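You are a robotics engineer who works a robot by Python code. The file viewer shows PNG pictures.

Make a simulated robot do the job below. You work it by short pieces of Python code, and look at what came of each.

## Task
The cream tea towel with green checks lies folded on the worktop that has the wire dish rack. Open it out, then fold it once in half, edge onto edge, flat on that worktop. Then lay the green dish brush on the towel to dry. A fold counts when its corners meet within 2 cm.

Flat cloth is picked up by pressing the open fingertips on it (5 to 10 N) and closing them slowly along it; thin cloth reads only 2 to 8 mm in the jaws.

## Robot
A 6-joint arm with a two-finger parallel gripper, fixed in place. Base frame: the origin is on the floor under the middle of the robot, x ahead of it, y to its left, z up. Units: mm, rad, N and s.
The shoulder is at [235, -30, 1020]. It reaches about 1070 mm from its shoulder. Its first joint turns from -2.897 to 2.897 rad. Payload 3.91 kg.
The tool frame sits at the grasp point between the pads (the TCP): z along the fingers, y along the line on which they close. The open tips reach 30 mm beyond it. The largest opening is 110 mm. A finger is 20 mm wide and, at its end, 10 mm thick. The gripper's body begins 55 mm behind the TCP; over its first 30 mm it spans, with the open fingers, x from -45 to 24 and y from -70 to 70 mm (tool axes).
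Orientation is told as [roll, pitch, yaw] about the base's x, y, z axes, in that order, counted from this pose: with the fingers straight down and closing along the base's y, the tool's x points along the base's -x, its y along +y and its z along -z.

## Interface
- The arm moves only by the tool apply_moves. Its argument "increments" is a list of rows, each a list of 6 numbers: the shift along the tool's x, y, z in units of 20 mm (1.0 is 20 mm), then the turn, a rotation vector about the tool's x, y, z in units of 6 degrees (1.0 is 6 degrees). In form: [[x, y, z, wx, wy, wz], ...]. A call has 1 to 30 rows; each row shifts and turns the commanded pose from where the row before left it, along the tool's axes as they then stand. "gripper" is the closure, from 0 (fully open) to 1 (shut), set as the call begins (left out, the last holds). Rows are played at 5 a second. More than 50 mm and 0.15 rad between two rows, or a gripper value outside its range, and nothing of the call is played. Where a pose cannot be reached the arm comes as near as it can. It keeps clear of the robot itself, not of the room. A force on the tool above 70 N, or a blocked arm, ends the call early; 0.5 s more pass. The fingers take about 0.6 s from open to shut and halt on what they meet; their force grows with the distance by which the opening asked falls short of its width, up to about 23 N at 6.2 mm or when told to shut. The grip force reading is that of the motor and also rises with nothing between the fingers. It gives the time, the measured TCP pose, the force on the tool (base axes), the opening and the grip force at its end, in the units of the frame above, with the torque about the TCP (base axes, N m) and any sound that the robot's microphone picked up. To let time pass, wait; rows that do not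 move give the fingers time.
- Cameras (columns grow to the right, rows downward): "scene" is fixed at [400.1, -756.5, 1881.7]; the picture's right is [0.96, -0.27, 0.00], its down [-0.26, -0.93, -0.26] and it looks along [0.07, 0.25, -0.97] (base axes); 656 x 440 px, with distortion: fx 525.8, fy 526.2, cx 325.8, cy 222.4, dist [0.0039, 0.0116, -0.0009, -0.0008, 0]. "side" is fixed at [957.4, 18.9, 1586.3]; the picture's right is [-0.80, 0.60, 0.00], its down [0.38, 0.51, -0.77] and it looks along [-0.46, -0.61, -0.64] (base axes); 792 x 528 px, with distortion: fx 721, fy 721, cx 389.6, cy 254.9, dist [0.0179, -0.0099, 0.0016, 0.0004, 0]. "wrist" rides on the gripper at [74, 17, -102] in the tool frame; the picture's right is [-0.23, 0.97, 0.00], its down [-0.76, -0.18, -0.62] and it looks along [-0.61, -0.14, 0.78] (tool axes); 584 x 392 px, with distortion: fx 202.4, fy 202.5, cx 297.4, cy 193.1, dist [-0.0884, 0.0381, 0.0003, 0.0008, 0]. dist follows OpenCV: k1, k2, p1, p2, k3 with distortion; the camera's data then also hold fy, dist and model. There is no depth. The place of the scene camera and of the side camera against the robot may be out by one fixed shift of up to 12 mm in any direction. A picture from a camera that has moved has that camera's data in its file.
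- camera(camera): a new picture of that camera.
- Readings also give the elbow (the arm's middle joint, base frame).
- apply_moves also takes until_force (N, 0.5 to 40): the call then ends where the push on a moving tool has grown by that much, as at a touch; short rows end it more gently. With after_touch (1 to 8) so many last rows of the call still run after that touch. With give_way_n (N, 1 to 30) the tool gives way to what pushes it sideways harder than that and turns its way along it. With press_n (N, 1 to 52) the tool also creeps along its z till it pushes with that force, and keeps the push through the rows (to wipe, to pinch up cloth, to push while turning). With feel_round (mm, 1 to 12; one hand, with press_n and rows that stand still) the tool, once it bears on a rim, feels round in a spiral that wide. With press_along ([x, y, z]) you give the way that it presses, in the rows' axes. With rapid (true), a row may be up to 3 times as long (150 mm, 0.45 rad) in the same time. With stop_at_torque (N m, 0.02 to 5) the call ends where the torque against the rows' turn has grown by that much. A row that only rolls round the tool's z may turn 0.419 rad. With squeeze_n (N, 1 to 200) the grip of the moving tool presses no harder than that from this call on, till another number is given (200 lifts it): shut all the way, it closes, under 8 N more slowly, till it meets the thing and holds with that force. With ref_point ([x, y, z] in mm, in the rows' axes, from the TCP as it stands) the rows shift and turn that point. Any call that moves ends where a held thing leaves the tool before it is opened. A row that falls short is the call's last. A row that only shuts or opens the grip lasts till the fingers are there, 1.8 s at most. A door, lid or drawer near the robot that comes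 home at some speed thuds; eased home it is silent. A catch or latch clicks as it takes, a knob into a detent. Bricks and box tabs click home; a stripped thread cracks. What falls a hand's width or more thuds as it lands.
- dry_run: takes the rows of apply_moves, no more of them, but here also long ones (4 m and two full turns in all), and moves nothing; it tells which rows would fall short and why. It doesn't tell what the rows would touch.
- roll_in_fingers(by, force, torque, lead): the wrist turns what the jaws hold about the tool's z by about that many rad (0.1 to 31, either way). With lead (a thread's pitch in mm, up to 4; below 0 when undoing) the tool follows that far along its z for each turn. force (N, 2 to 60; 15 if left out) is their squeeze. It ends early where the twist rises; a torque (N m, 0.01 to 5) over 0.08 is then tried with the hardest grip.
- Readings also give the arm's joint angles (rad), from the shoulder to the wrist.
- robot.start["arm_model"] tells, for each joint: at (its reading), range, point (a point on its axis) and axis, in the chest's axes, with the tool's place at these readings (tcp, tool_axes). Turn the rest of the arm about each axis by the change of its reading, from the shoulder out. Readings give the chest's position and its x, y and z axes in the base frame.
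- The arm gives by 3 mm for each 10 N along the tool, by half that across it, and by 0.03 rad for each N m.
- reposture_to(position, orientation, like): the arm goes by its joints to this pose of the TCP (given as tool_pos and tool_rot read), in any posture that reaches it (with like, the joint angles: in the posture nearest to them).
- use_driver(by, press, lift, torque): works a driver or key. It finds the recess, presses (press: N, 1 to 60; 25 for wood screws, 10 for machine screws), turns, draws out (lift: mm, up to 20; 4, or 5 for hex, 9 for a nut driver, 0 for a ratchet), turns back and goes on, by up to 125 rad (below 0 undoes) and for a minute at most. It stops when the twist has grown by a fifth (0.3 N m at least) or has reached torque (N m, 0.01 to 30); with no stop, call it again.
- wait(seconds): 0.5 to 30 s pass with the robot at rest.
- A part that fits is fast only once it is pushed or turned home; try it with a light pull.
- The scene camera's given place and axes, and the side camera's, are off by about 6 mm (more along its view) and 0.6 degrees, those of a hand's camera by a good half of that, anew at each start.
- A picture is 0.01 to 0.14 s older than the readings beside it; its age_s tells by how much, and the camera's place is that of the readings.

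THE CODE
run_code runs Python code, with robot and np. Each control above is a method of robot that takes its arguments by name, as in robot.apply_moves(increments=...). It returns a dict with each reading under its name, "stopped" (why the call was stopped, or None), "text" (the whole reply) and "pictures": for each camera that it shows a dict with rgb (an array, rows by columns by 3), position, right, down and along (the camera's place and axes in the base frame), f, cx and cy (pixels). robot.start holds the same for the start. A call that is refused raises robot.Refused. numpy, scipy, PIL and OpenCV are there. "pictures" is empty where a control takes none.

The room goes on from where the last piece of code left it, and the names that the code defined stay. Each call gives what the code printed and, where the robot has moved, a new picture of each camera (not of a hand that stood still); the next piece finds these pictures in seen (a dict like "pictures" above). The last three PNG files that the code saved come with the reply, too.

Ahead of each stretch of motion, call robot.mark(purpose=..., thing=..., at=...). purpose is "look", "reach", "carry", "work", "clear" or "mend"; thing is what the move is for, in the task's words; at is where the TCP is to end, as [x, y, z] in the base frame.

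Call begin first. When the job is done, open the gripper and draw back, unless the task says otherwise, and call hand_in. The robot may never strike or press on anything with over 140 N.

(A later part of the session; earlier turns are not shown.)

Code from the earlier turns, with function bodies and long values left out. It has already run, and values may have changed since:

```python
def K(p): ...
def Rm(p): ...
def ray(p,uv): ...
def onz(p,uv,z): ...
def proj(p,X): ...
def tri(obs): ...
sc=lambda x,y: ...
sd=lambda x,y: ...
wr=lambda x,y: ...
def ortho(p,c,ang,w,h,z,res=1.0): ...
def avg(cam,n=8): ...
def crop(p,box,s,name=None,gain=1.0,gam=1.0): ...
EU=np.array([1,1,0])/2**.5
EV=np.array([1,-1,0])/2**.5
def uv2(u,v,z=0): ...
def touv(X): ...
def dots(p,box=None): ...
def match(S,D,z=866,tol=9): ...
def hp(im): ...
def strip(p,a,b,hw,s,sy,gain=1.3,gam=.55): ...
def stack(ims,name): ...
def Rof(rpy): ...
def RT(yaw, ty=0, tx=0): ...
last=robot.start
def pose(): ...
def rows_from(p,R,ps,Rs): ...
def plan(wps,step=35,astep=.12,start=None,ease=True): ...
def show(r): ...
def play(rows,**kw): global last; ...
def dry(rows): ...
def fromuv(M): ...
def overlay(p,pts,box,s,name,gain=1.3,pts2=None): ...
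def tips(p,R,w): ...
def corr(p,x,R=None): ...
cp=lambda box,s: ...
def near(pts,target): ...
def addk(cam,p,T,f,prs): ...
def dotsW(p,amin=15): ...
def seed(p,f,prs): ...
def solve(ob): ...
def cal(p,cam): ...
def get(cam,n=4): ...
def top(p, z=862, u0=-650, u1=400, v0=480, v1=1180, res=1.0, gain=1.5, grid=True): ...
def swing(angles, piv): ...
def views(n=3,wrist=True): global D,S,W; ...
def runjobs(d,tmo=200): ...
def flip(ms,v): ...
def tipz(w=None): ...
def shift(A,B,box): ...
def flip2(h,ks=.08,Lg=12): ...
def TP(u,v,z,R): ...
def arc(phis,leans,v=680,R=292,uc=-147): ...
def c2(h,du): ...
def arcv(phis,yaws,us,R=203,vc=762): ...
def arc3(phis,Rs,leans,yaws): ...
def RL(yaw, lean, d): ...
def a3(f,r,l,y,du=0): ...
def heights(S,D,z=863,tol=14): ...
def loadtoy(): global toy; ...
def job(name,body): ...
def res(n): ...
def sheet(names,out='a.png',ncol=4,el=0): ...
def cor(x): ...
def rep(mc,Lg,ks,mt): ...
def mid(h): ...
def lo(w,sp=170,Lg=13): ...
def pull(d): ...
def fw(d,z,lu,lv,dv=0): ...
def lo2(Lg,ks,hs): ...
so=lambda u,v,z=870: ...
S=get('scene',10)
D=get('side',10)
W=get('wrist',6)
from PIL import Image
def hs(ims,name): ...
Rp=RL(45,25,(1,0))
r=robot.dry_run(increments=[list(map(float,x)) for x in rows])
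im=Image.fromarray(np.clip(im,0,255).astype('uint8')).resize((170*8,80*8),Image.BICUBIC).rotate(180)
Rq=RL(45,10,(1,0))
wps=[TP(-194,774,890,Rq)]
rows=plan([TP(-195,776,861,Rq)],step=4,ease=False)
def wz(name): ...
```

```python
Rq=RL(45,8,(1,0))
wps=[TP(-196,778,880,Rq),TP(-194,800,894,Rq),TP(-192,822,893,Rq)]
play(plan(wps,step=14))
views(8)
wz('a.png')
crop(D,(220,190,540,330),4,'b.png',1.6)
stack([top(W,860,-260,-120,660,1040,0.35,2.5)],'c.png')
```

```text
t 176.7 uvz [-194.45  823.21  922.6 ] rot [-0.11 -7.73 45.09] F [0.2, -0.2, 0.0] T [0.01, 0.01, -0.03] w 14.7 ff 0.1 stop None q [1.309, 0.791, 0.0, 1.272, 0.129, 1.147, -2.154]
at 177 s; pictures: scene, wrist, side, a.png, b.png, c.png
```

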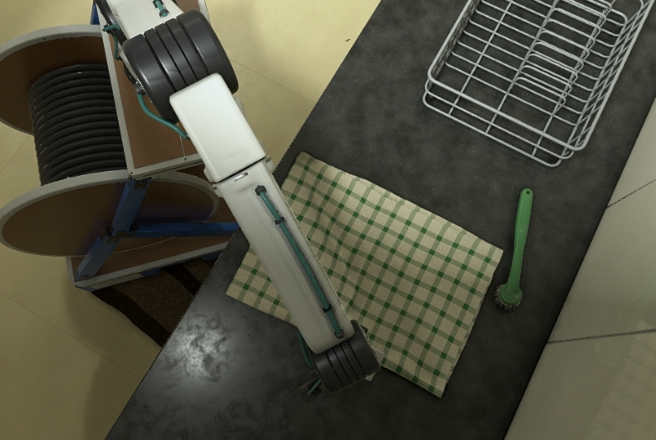

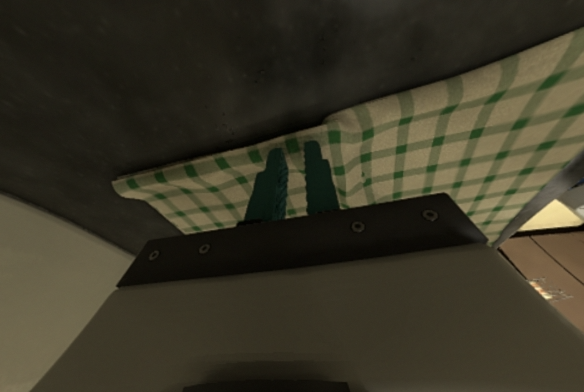

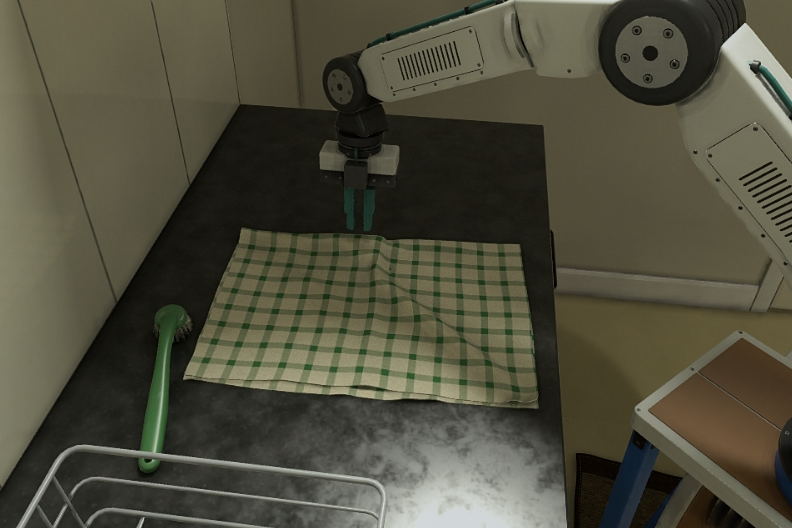

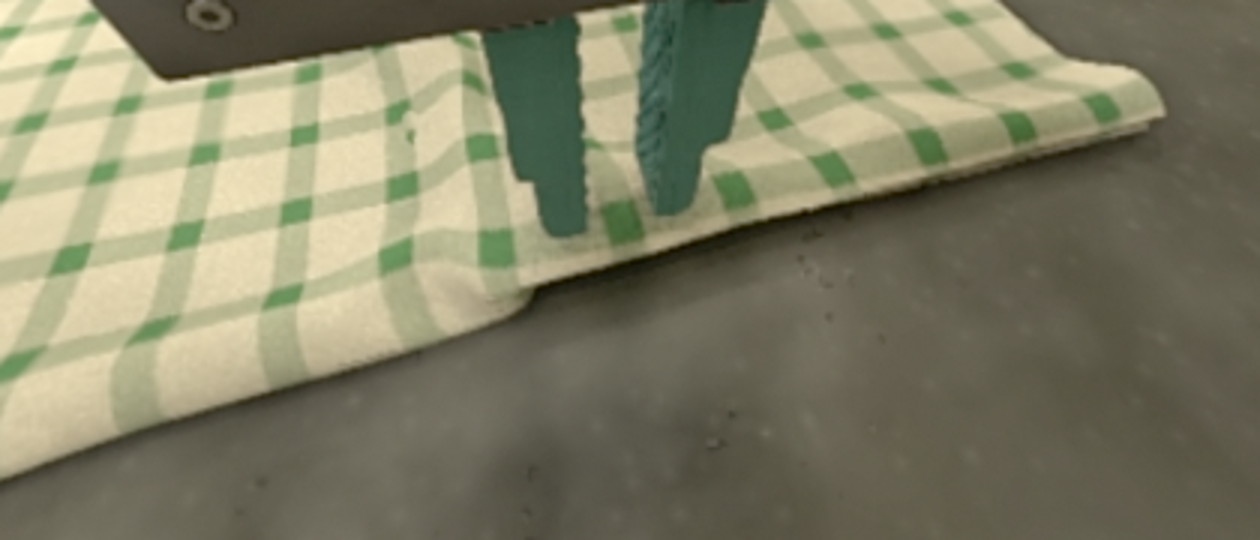

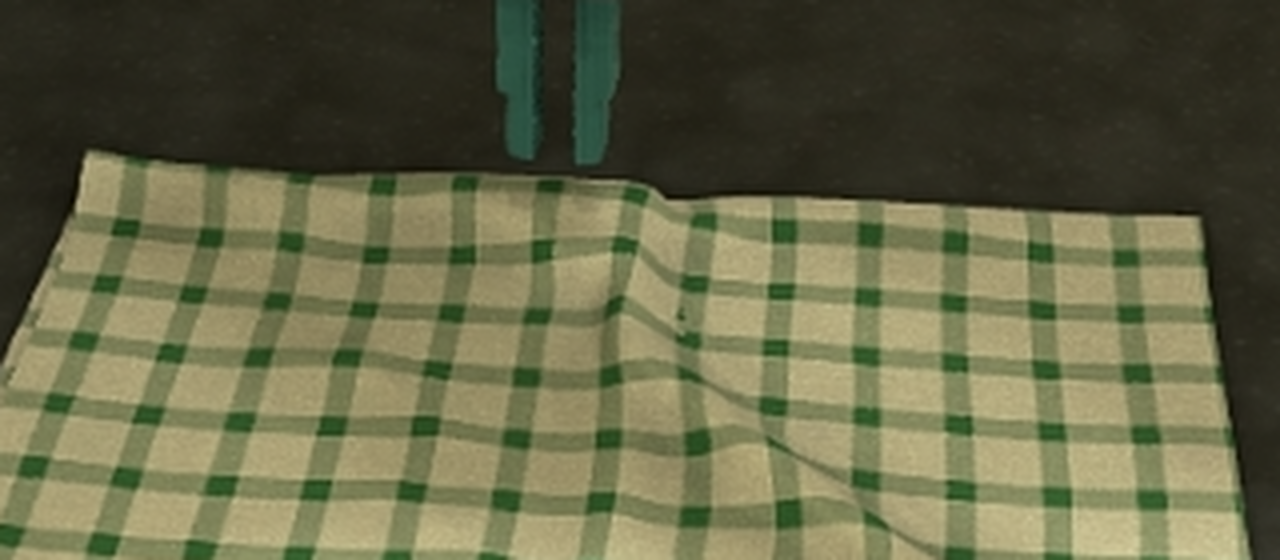

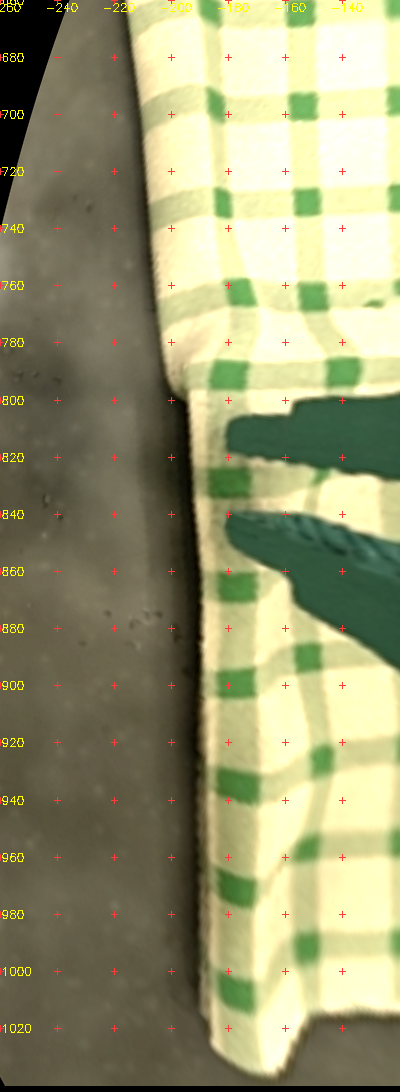

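```python
views(10)
print(touv(W['position']))
ims=[]
for z in (866,872,878):
    ims+= [top(W,z,-215,-110,720,1030,0.42,2.5),top(D,z,-215,-110,720,1030,0.42,1.5)]
hs(ims,'a.png')
for z in (864,874):
    h=np.array(heights(W,D,z,12))
    h=h[(h[:,0]<-100)]
    print(z); print(np.round(h[h[:,2]>865]))
```

```text
[-280.28  805.4  1013.78]
864
[[-182.  764.  868.]
 [-184.  893.  870.]
 [-155.  824.  869.]
 [-116.  852.  866.]]
874
[[-182.  764.  868.]
 [-184.  827.  874.]
 [-186.  860.  873.]
 [-184.  893.  870.]
 [-183.  926.  870.]
 [-154.  792.  875.]
 [-155.  824.  869.]
 [-183.  959.  871.]
 [-185.  993.  871.]
 [-121.  791.  873.]
 [-101.  759.  878.]
 [-106.  849.  875.]]
at 177 s; pictures: a.png
```

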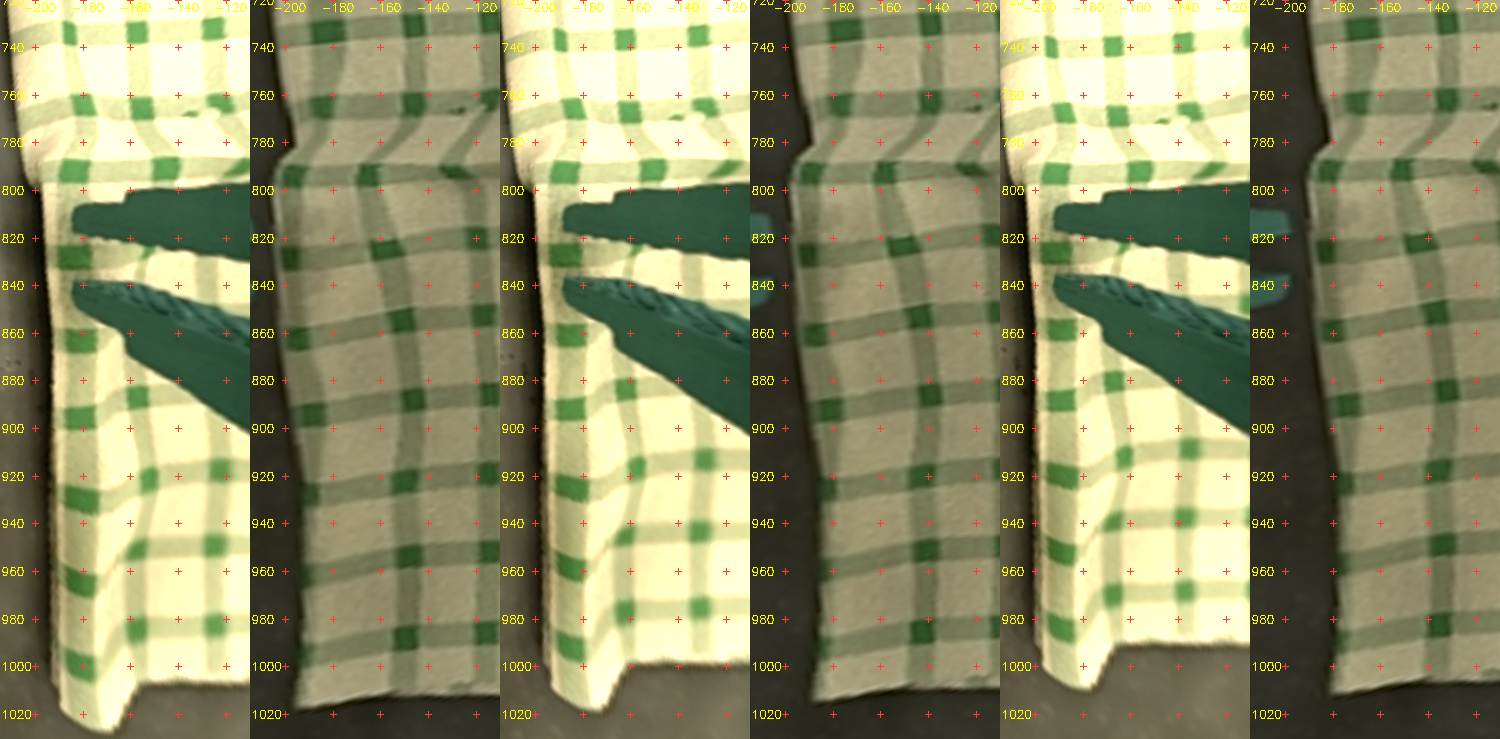

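```python
Rb=RT(58)
wps=[TP(-150,850,925,RL(47,6,(1,0))),TP(60,970,945,RT(55)),TP(145,1015,915,Rb)]
rows=plan(wps,step=35,astep=.12)
r=robot.dry_run(increments=[list(map(float,x)) for x in rows]); print(r['text'][:200])
assert 'every row' in r['text']
robot.mark(purpose='reach',thing='green dish brush',at=[float(x) for x in TP(145,1015,865,Rb)[0]])
play(rows,gripper=1-48/110)
views(8)
print(tipz())
stack([top(W,878,0,280,950,1090,0.3),top(D,878,0,280,950,1090,0.3),top(S,878,0,280,950,1090,0.3)],'a.png')
Image.fromarray(np.clip(W['rgb']*1.3,0,255).astype('uint8')).resize((1168,784),Image.BICUBIC).save('b.png')
```

```text
every row is in reach
t 179.9 uvz [ 146.44 1012.79  945.5 ] rot [-0.11  0.23 57.93] F [0.0, 0.0, 0.1] T [0.01, 0.02, 0.0] w 47.8 ff 0.0 stop None q [0.784, 1.058, 0.0, 0.712, -0.003, 1.368, -1.794]
[[ 152.13 1038.12  915.55]
 [ 140.54  987.63  915.45]]
at 180 s; pictures: scene, wrist, side, a.png, b.png
```

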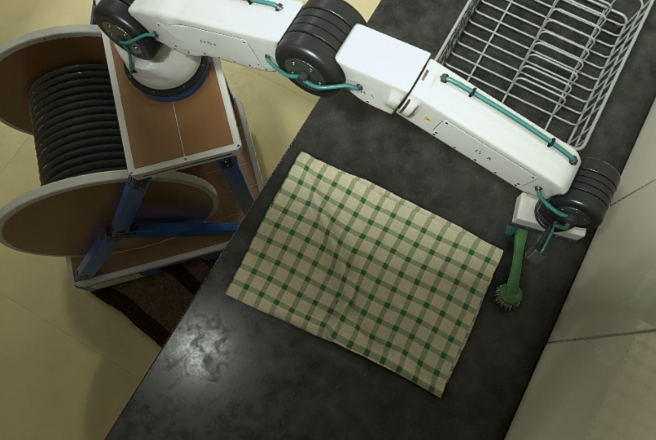

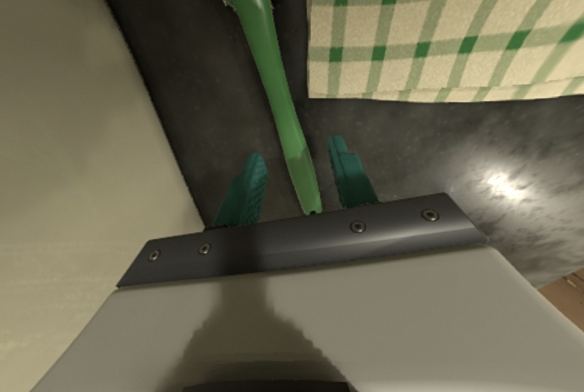

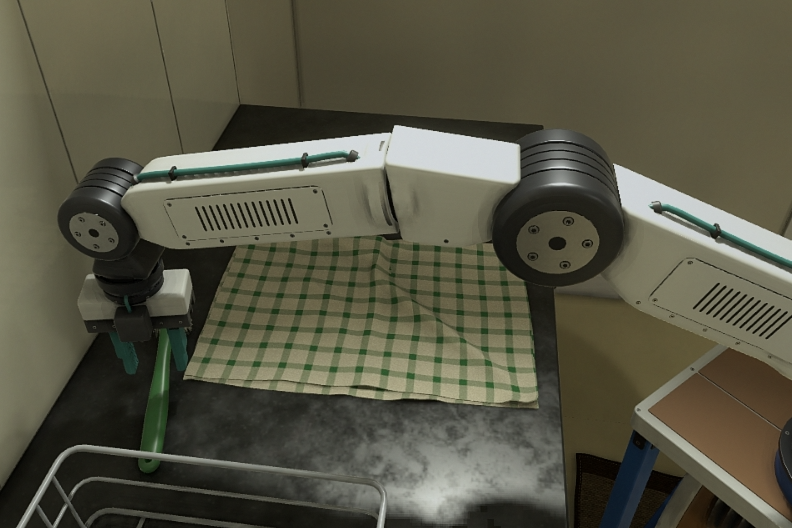

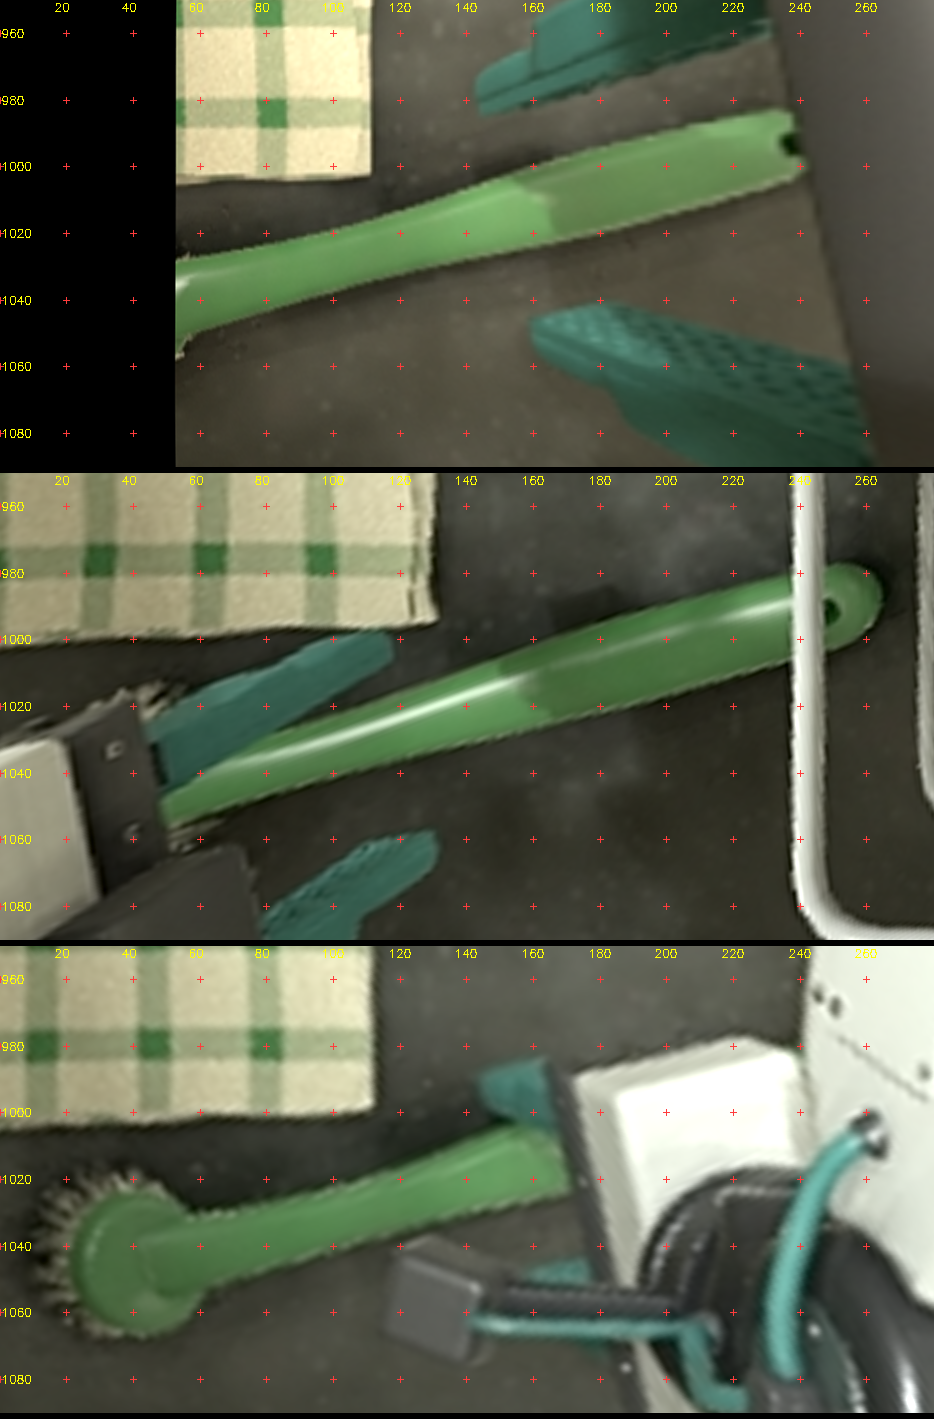

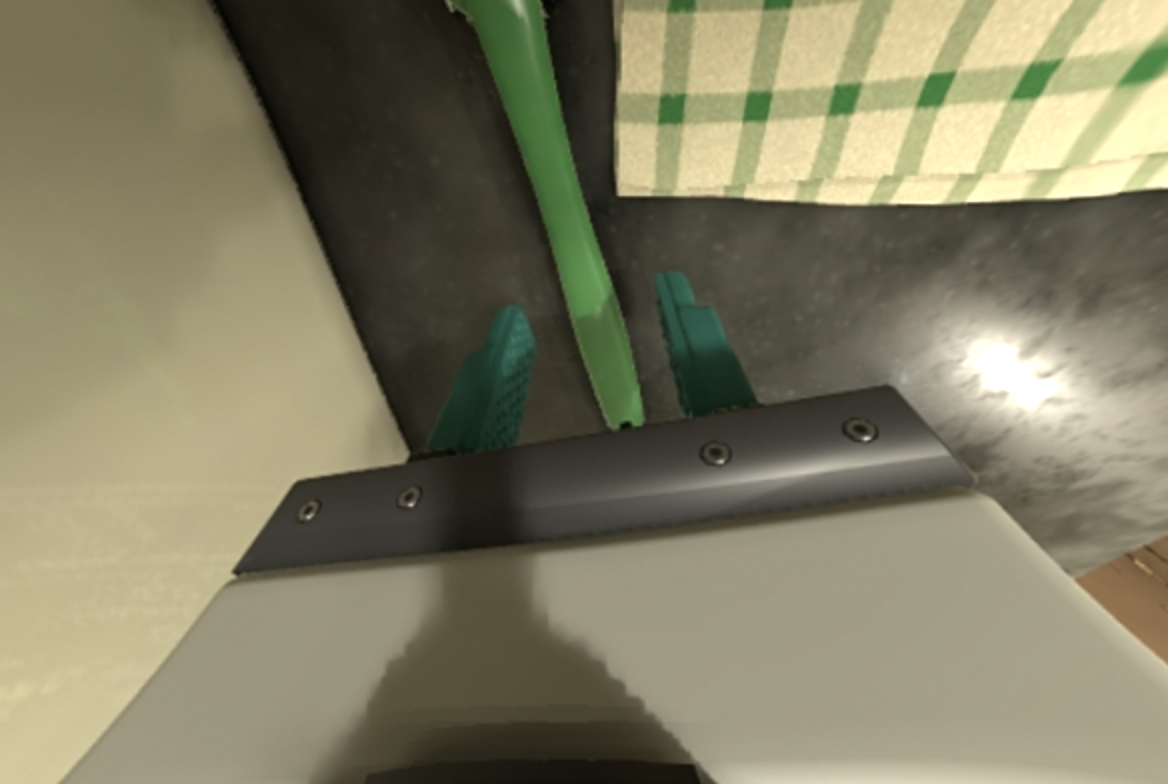

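```python
Rb=RT(59.3)
play(plan([TP(145,1016.5,865,Rb)],step=16))
print(tipz())
play([[0]*6]*6,gripper=1.0,squeeze_n=18)
views(3)
Image.fromarray(np.clip(W['rgb']*1.3,0,255).astype('uint8')).resize((1168,784),Image.BICUBIC).save('b.png')
crop(D,(80,250,280,490),4,'a.png',1.5)
```

```text
t 181.5 uvz [ 143.97 1019.65  895.5 ] rot [ 0.   -0.23 58.9 ] F [-0.1, 0.7, -0.4] T [0.0, 0.02, 0.01] w 47.8 ff 0.1 stop None q [0.789, 1.124, 0.0, 0.7, 0.005, 1.319, -1.819]
[[ 150.31 1044.76  865.5 ]
 [ 137.86  994.48  865.5 ]]
t 183.9 uvz [ 143.47 1019.44  895.7 ] rot [ 0.   -0.34 59.36] F [-0.8, -0.3, 1.3] T [-0.02, -0.04, 0.04] w 20.5 ff 18.1 stop None q [0.789, 1.124, 0.0, 0.7, 0.005, 1.319, -1.829]
at 184 s; pictures: scene, wrist, side, b.png, a.png
```

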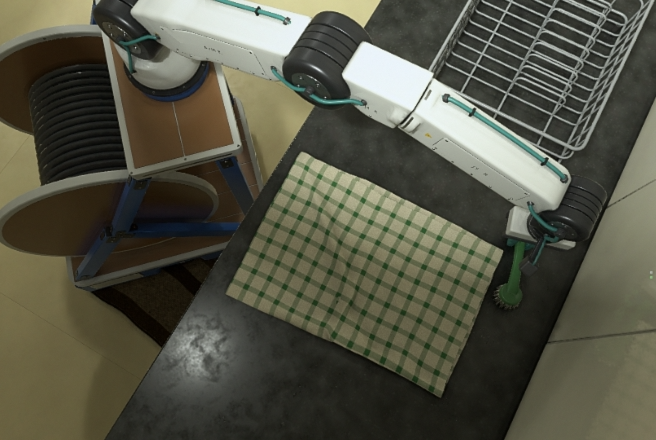

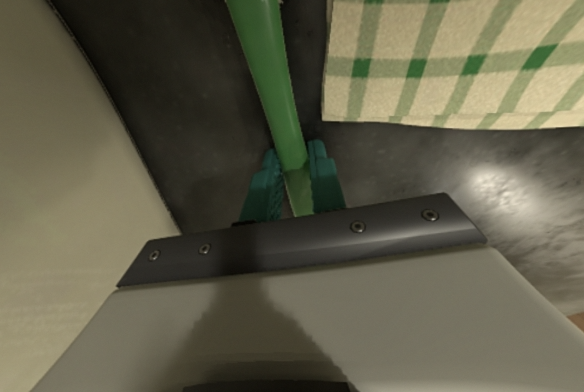

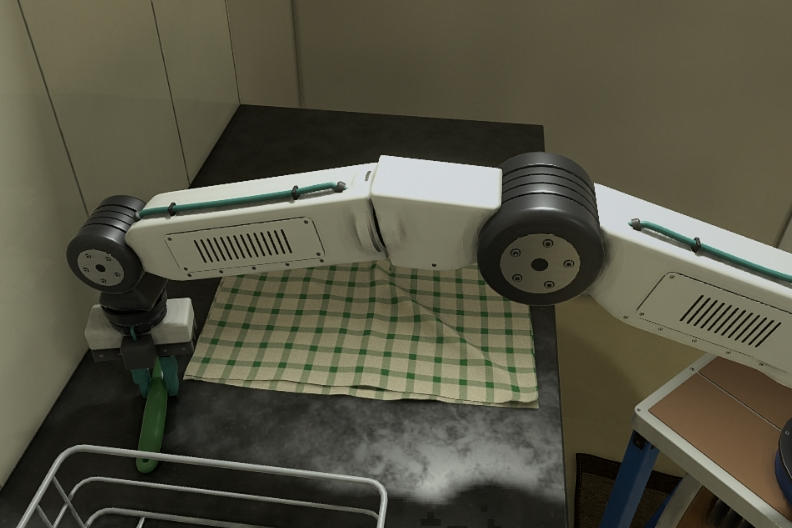

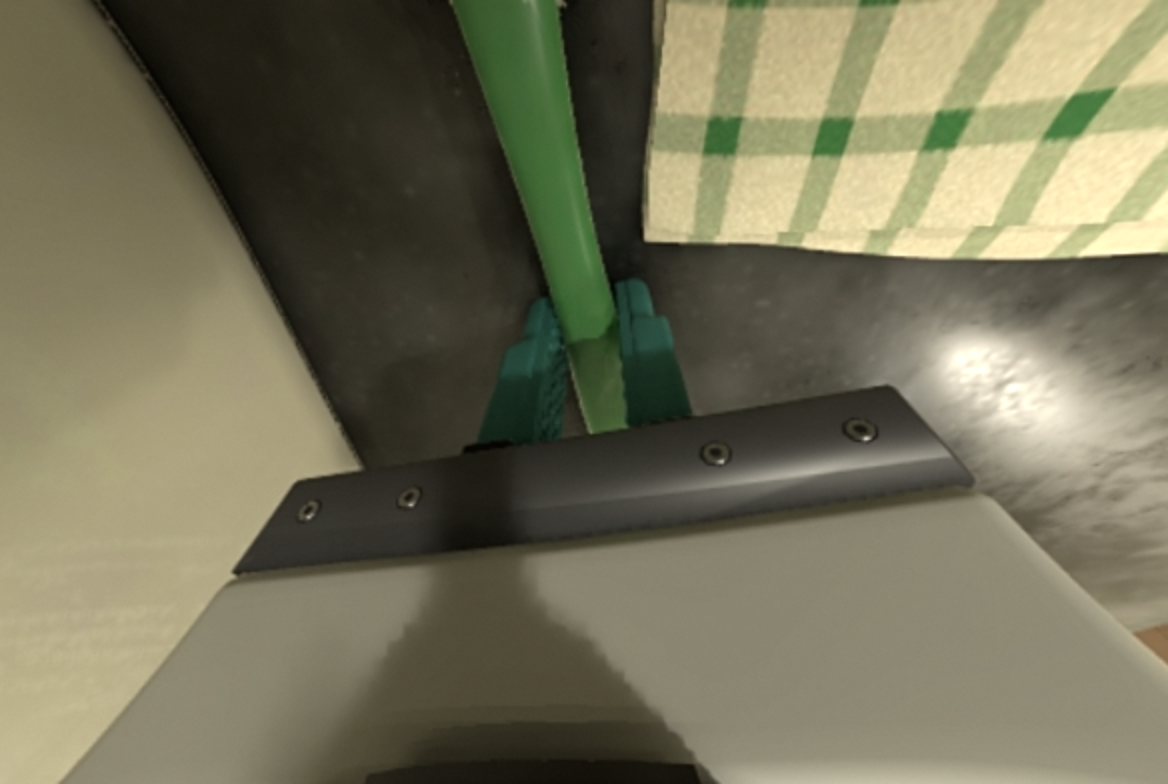

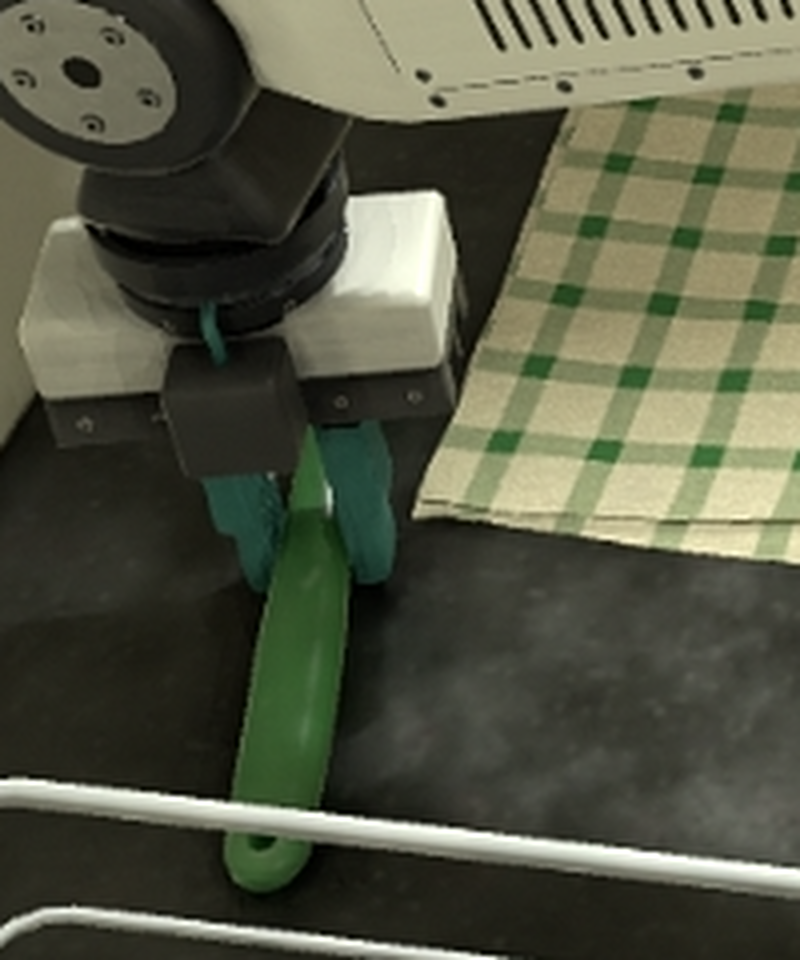

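```python
Rc=RT(79)
wps=[TP(143.5,1017,900,RT(59.4)),TP(115,988,925,RT(62)),TP(10,885,925,RT(75)),TP(-26,854,905,Rc),TP(-28,852,884,Rc)]
rows=plan(wps,step=26,astep=.1)
r=robot.dry_run(increments=[list(map(float,x)) for x in rows]); print(r['text'][:200], len(rows))
assert 'every row' in r['text']
robot.mark(purpose='carry',thing='green dish brush',at=[float(x) for x in TP(-28,852,868,Rc)[0]])
play(rows)
views(4)
print(tipz())
crop(D,(170,200,560,420),3,'a.png',1.5)
stack([top(S,875,-300,300,480,1100,1.0)],'b.png')
```

```text
every row is in reach 14
t 187.1 uvz [-26.45 849.66 913.9 ] rot [ 0.34  0.11 78.61] F [0.2, -0.1, 0.2] T [0.02, -0.01, 0.03] w 20.5 ff 17.9 stop None q [1.038, 0.689, 0.0, 1.477, -0.007, 0.979, -2.407]
[[-19.81 859.74 883.83]
 [-33.38 839.34 883.97]]
at 187 s; pictures: scene, wrist, side, a.png, b.png
```

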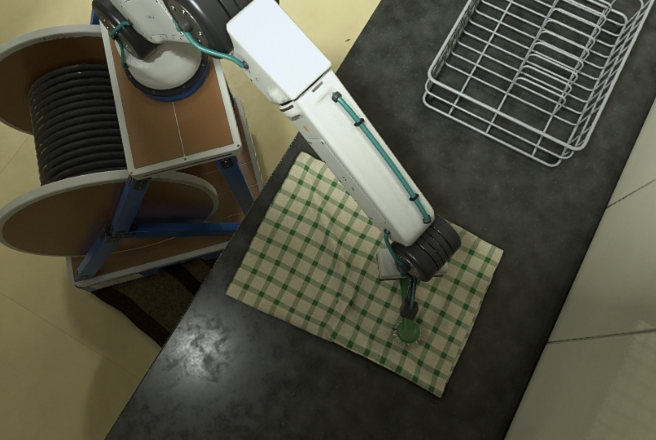

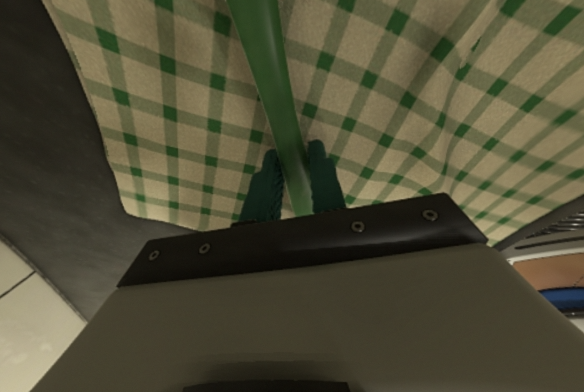

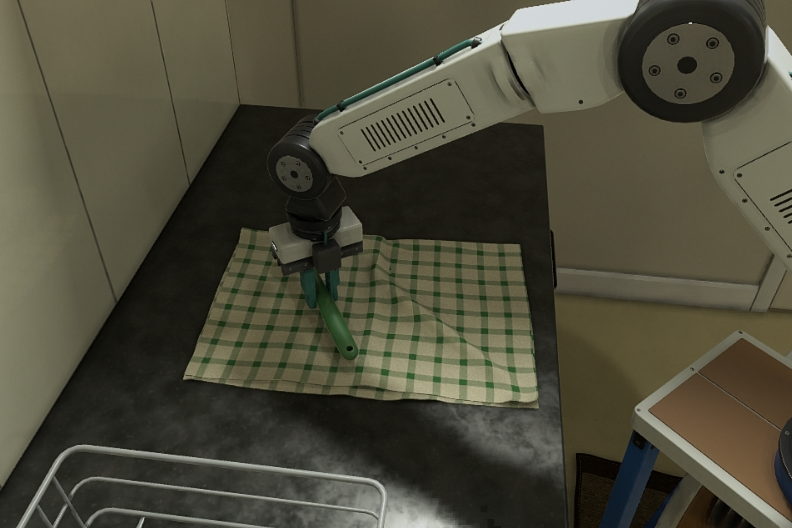

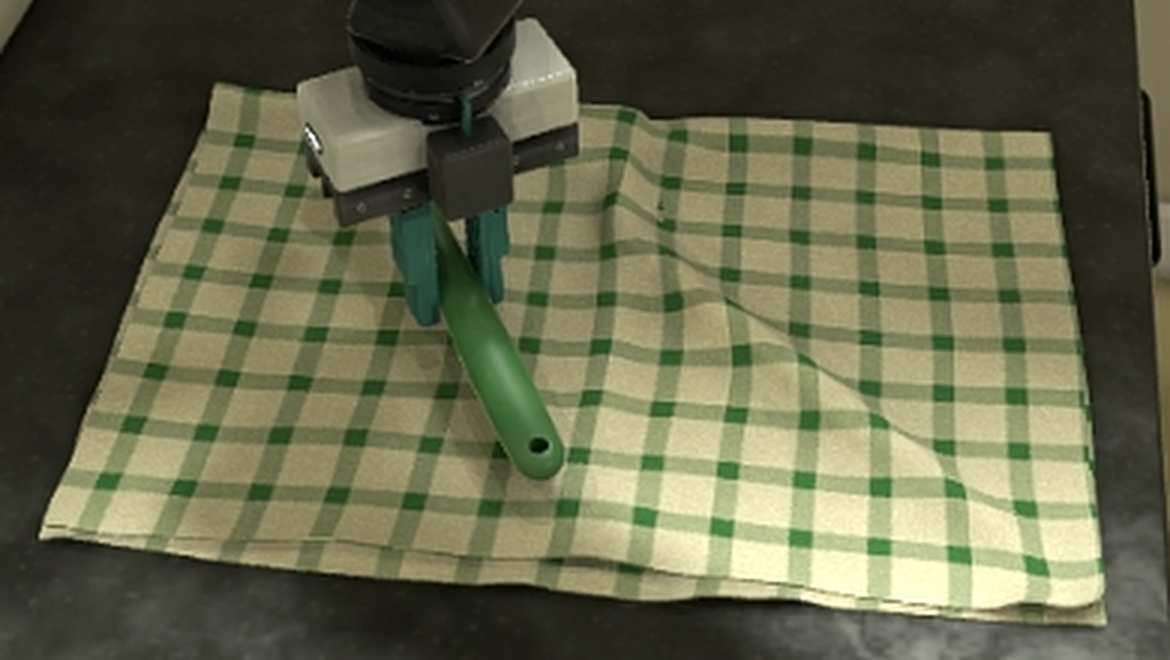

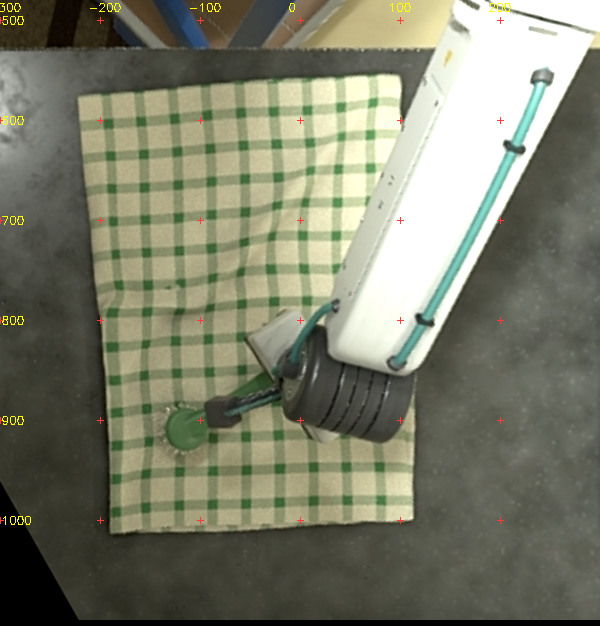

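```python
rows=[[0,0,0.17,0,0,0]]*5
play(rows,until_force=1.6)
print(tipz())
print(last['text'][:400])
```

```text
t 188.5 uvz [-26.3  850.65 897.2 ] rot [ 0.34  0.11 78.61] F [0.8, 0.2, -0.3] T [0.02, -0.02, 0.02] w 20.5 ff 17.7 stop None q [1.037, 0.71, 0.0, 1.482, -0.005, 0.953, -2.405]
[[-19.67 860.73 867.13]
 [-33.23 840.33 867.27]]
time_s: 188.5
tool_pos: [582.9, -620.1, 897.2]
tool_rot: [0.006, 0.002, 1.372]
contact_force: [0.8, 0.2, -0.3]
wrist_torque: [0.02, -0.02, 0.02]
grip_width: 20.5
finger_force: 17.7
joint angles: [1.037, 0.71, 0.0, 1.482, -0.005, 0.953, -2.405]
elbow: [393.8, -297.5, 1318.9]
joints allow a turn about the tool's z of: [5.411, -0.524]
chest position: [233.3, -0.3, 1020.4]
chest axes: [[1.0, 0.0, -0.0
at 189 s; pictures: scene, wrist, side
```

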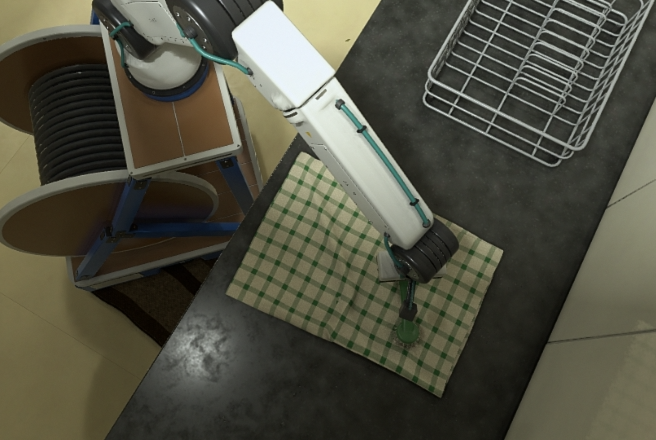

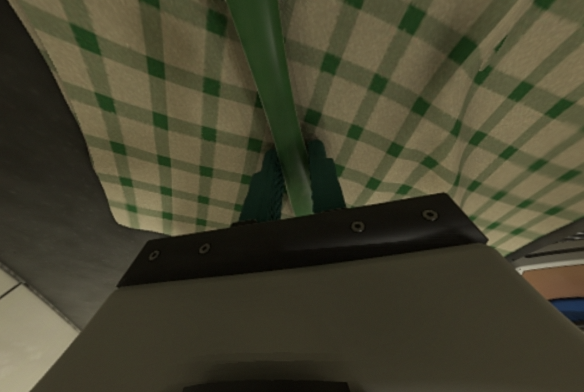

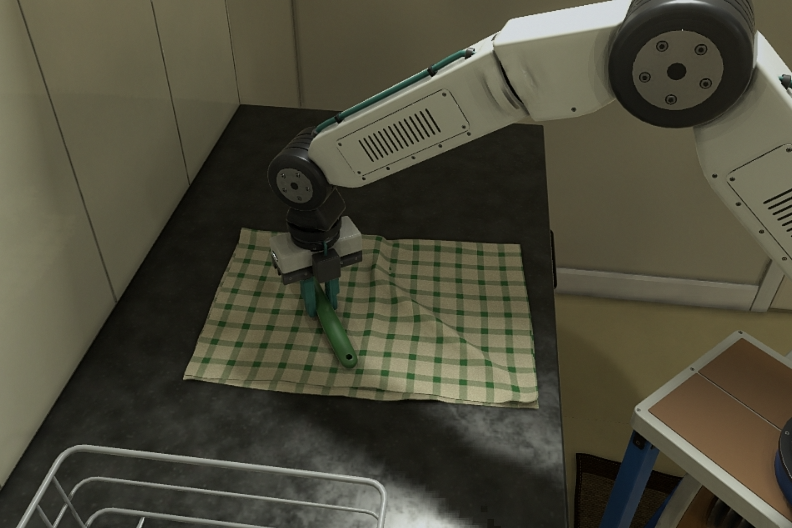

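```python
wps=[TP(-26.5,850.5,915,RT(78.6)),TP(10,805,985,RT(70)),TP(175,595,1030,RT(35))]
rows=[[0]*6]*4+[list(r) for r in plan(wps,step=32,astep=.12)]
r=robot.dry_run(increments=[list(map(float,x)) for x in rows]); print(r['text'][:200], len(rows))
assert 'every row' in r['text']
robot.mark(purpose='clear',thing='green dish brush',at=[float(x) for x in wps[-1][0]])
play(rows,gripper=1-60/110)
views(10)
stack([top(S,863,-300,300,480,1100,0.8),top(D,863,-300,300,480,1100,0.8)],'a.png')
hs([np.vstack([np.array(top(p,862,60,140,520,600,0.2)),np.array(top(p,862,70,150,960,1040,0.2))]) for p in (S,D,W)],'b.png')
crop(D,(170,200,560,420),3,'c.png',1.5)
```

```text
every row is in reach 19
t 193.1 uvz [ 171.19  594.32 1058.9 ] rot [-0.4  -0.06 35.47] F [-0.9, 0.7, -0.3] T [0.0, 0.01, -0.01] w 60.2 ff 0.1 stop None q [0.719, -0.056, 0.0, 2.173, -0.002, 1.019, -1.339]
at 193 s; pictures: scene, wrist, side, a.png, b.png, c.png
```

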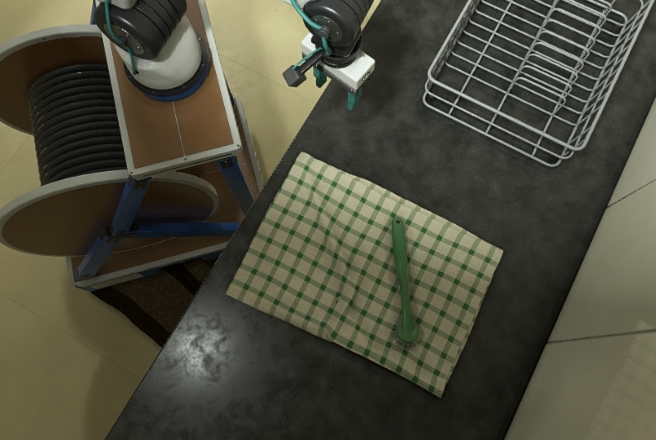

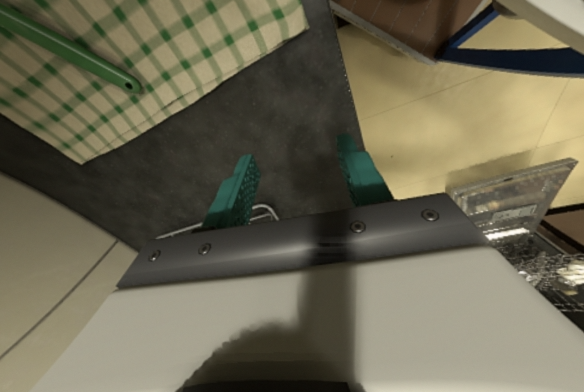

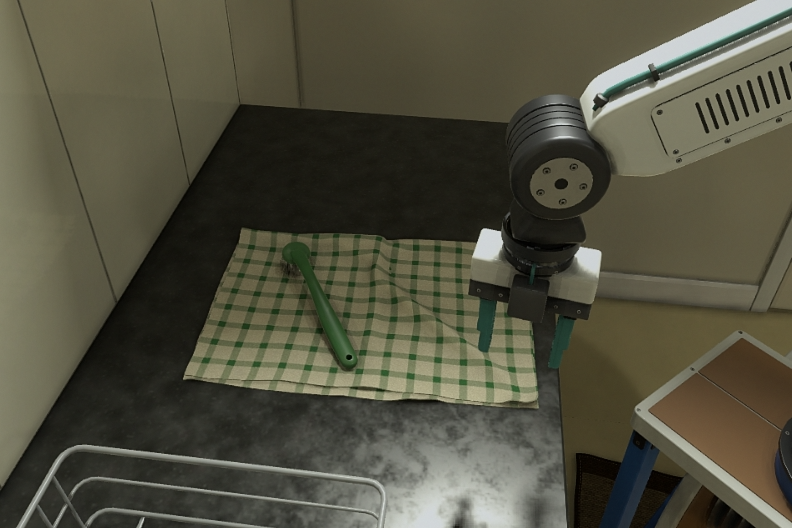

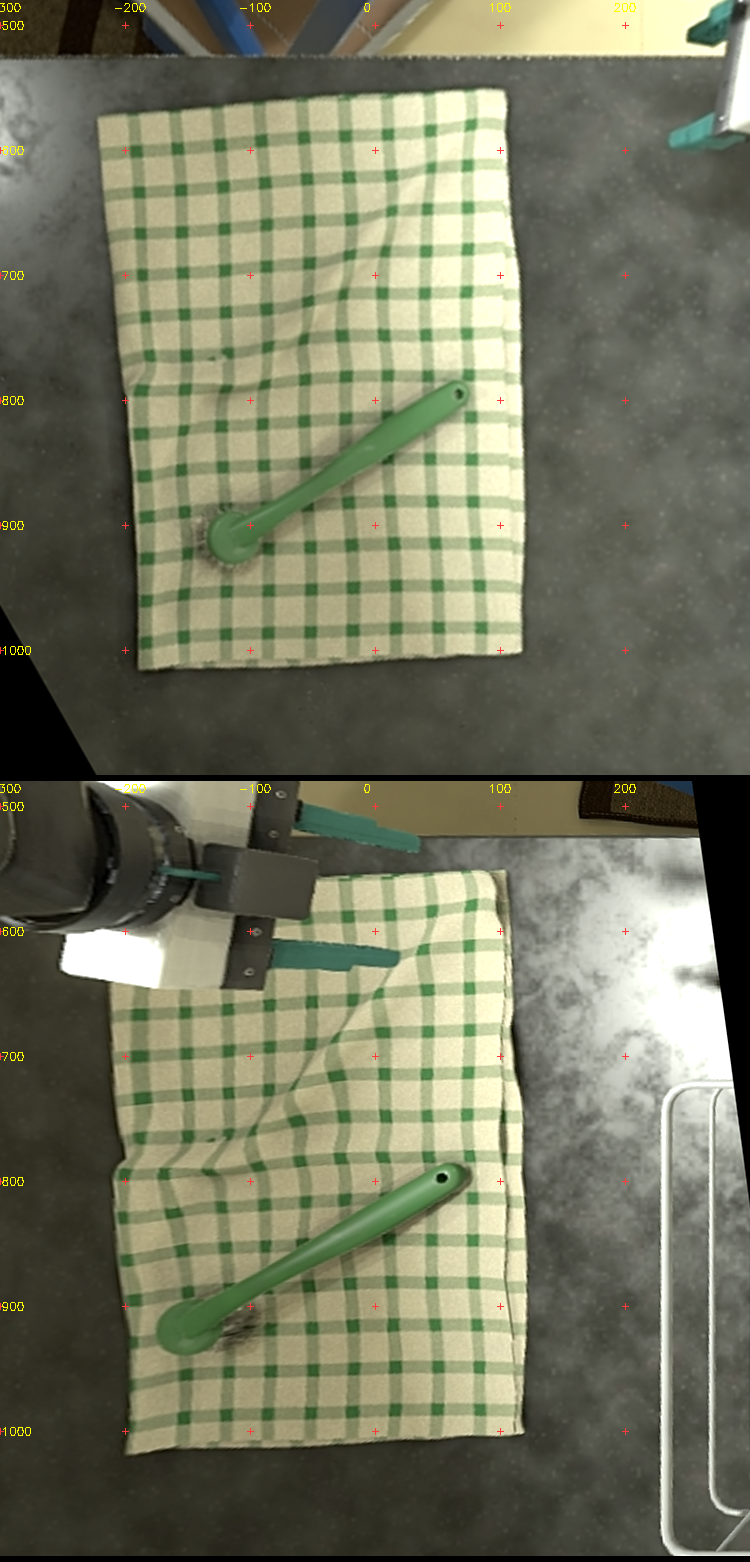

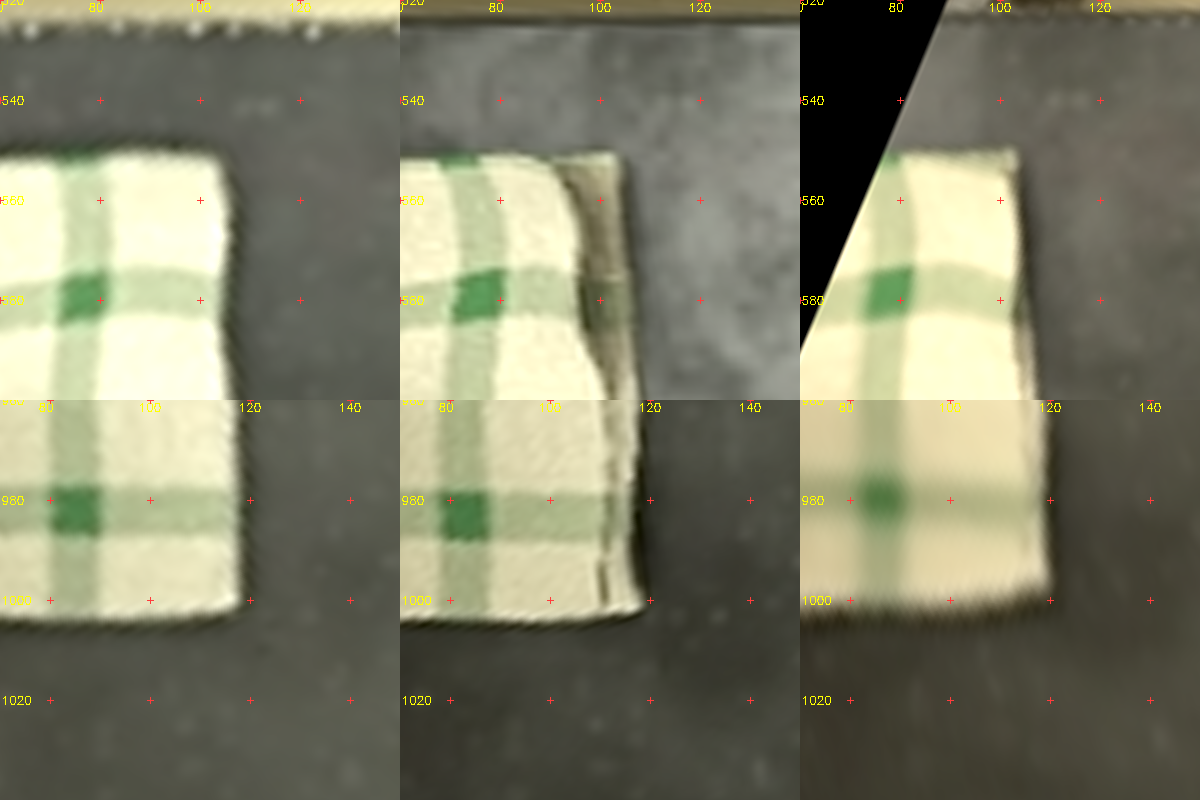

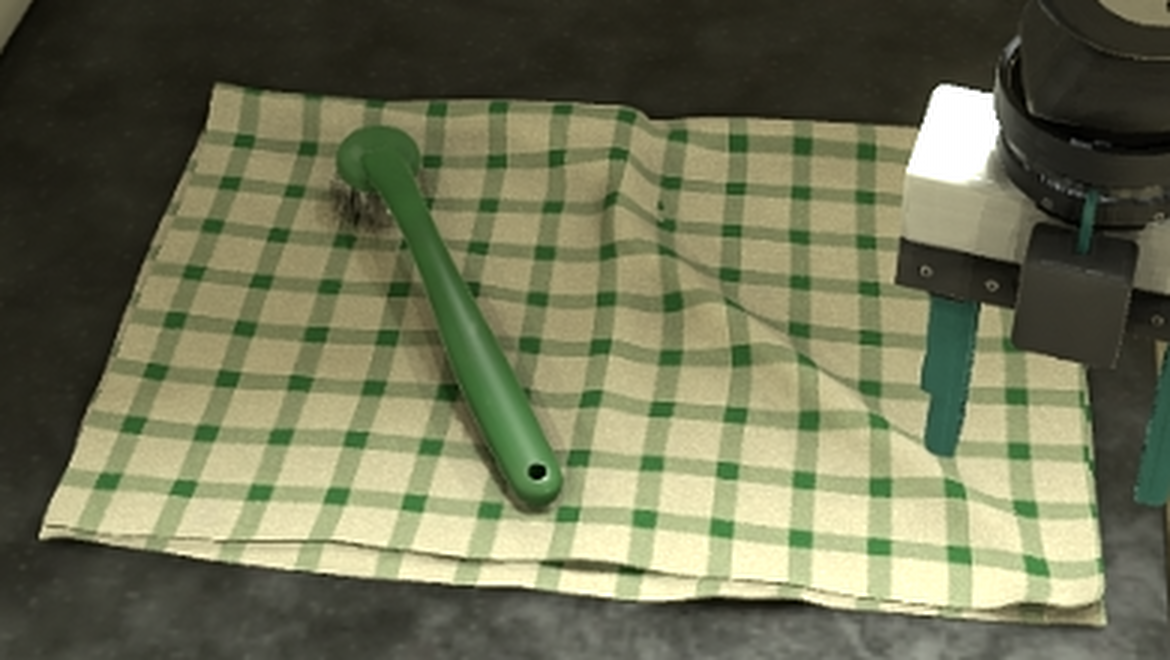

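Request:
hand_in()

```text
Handed in.
```

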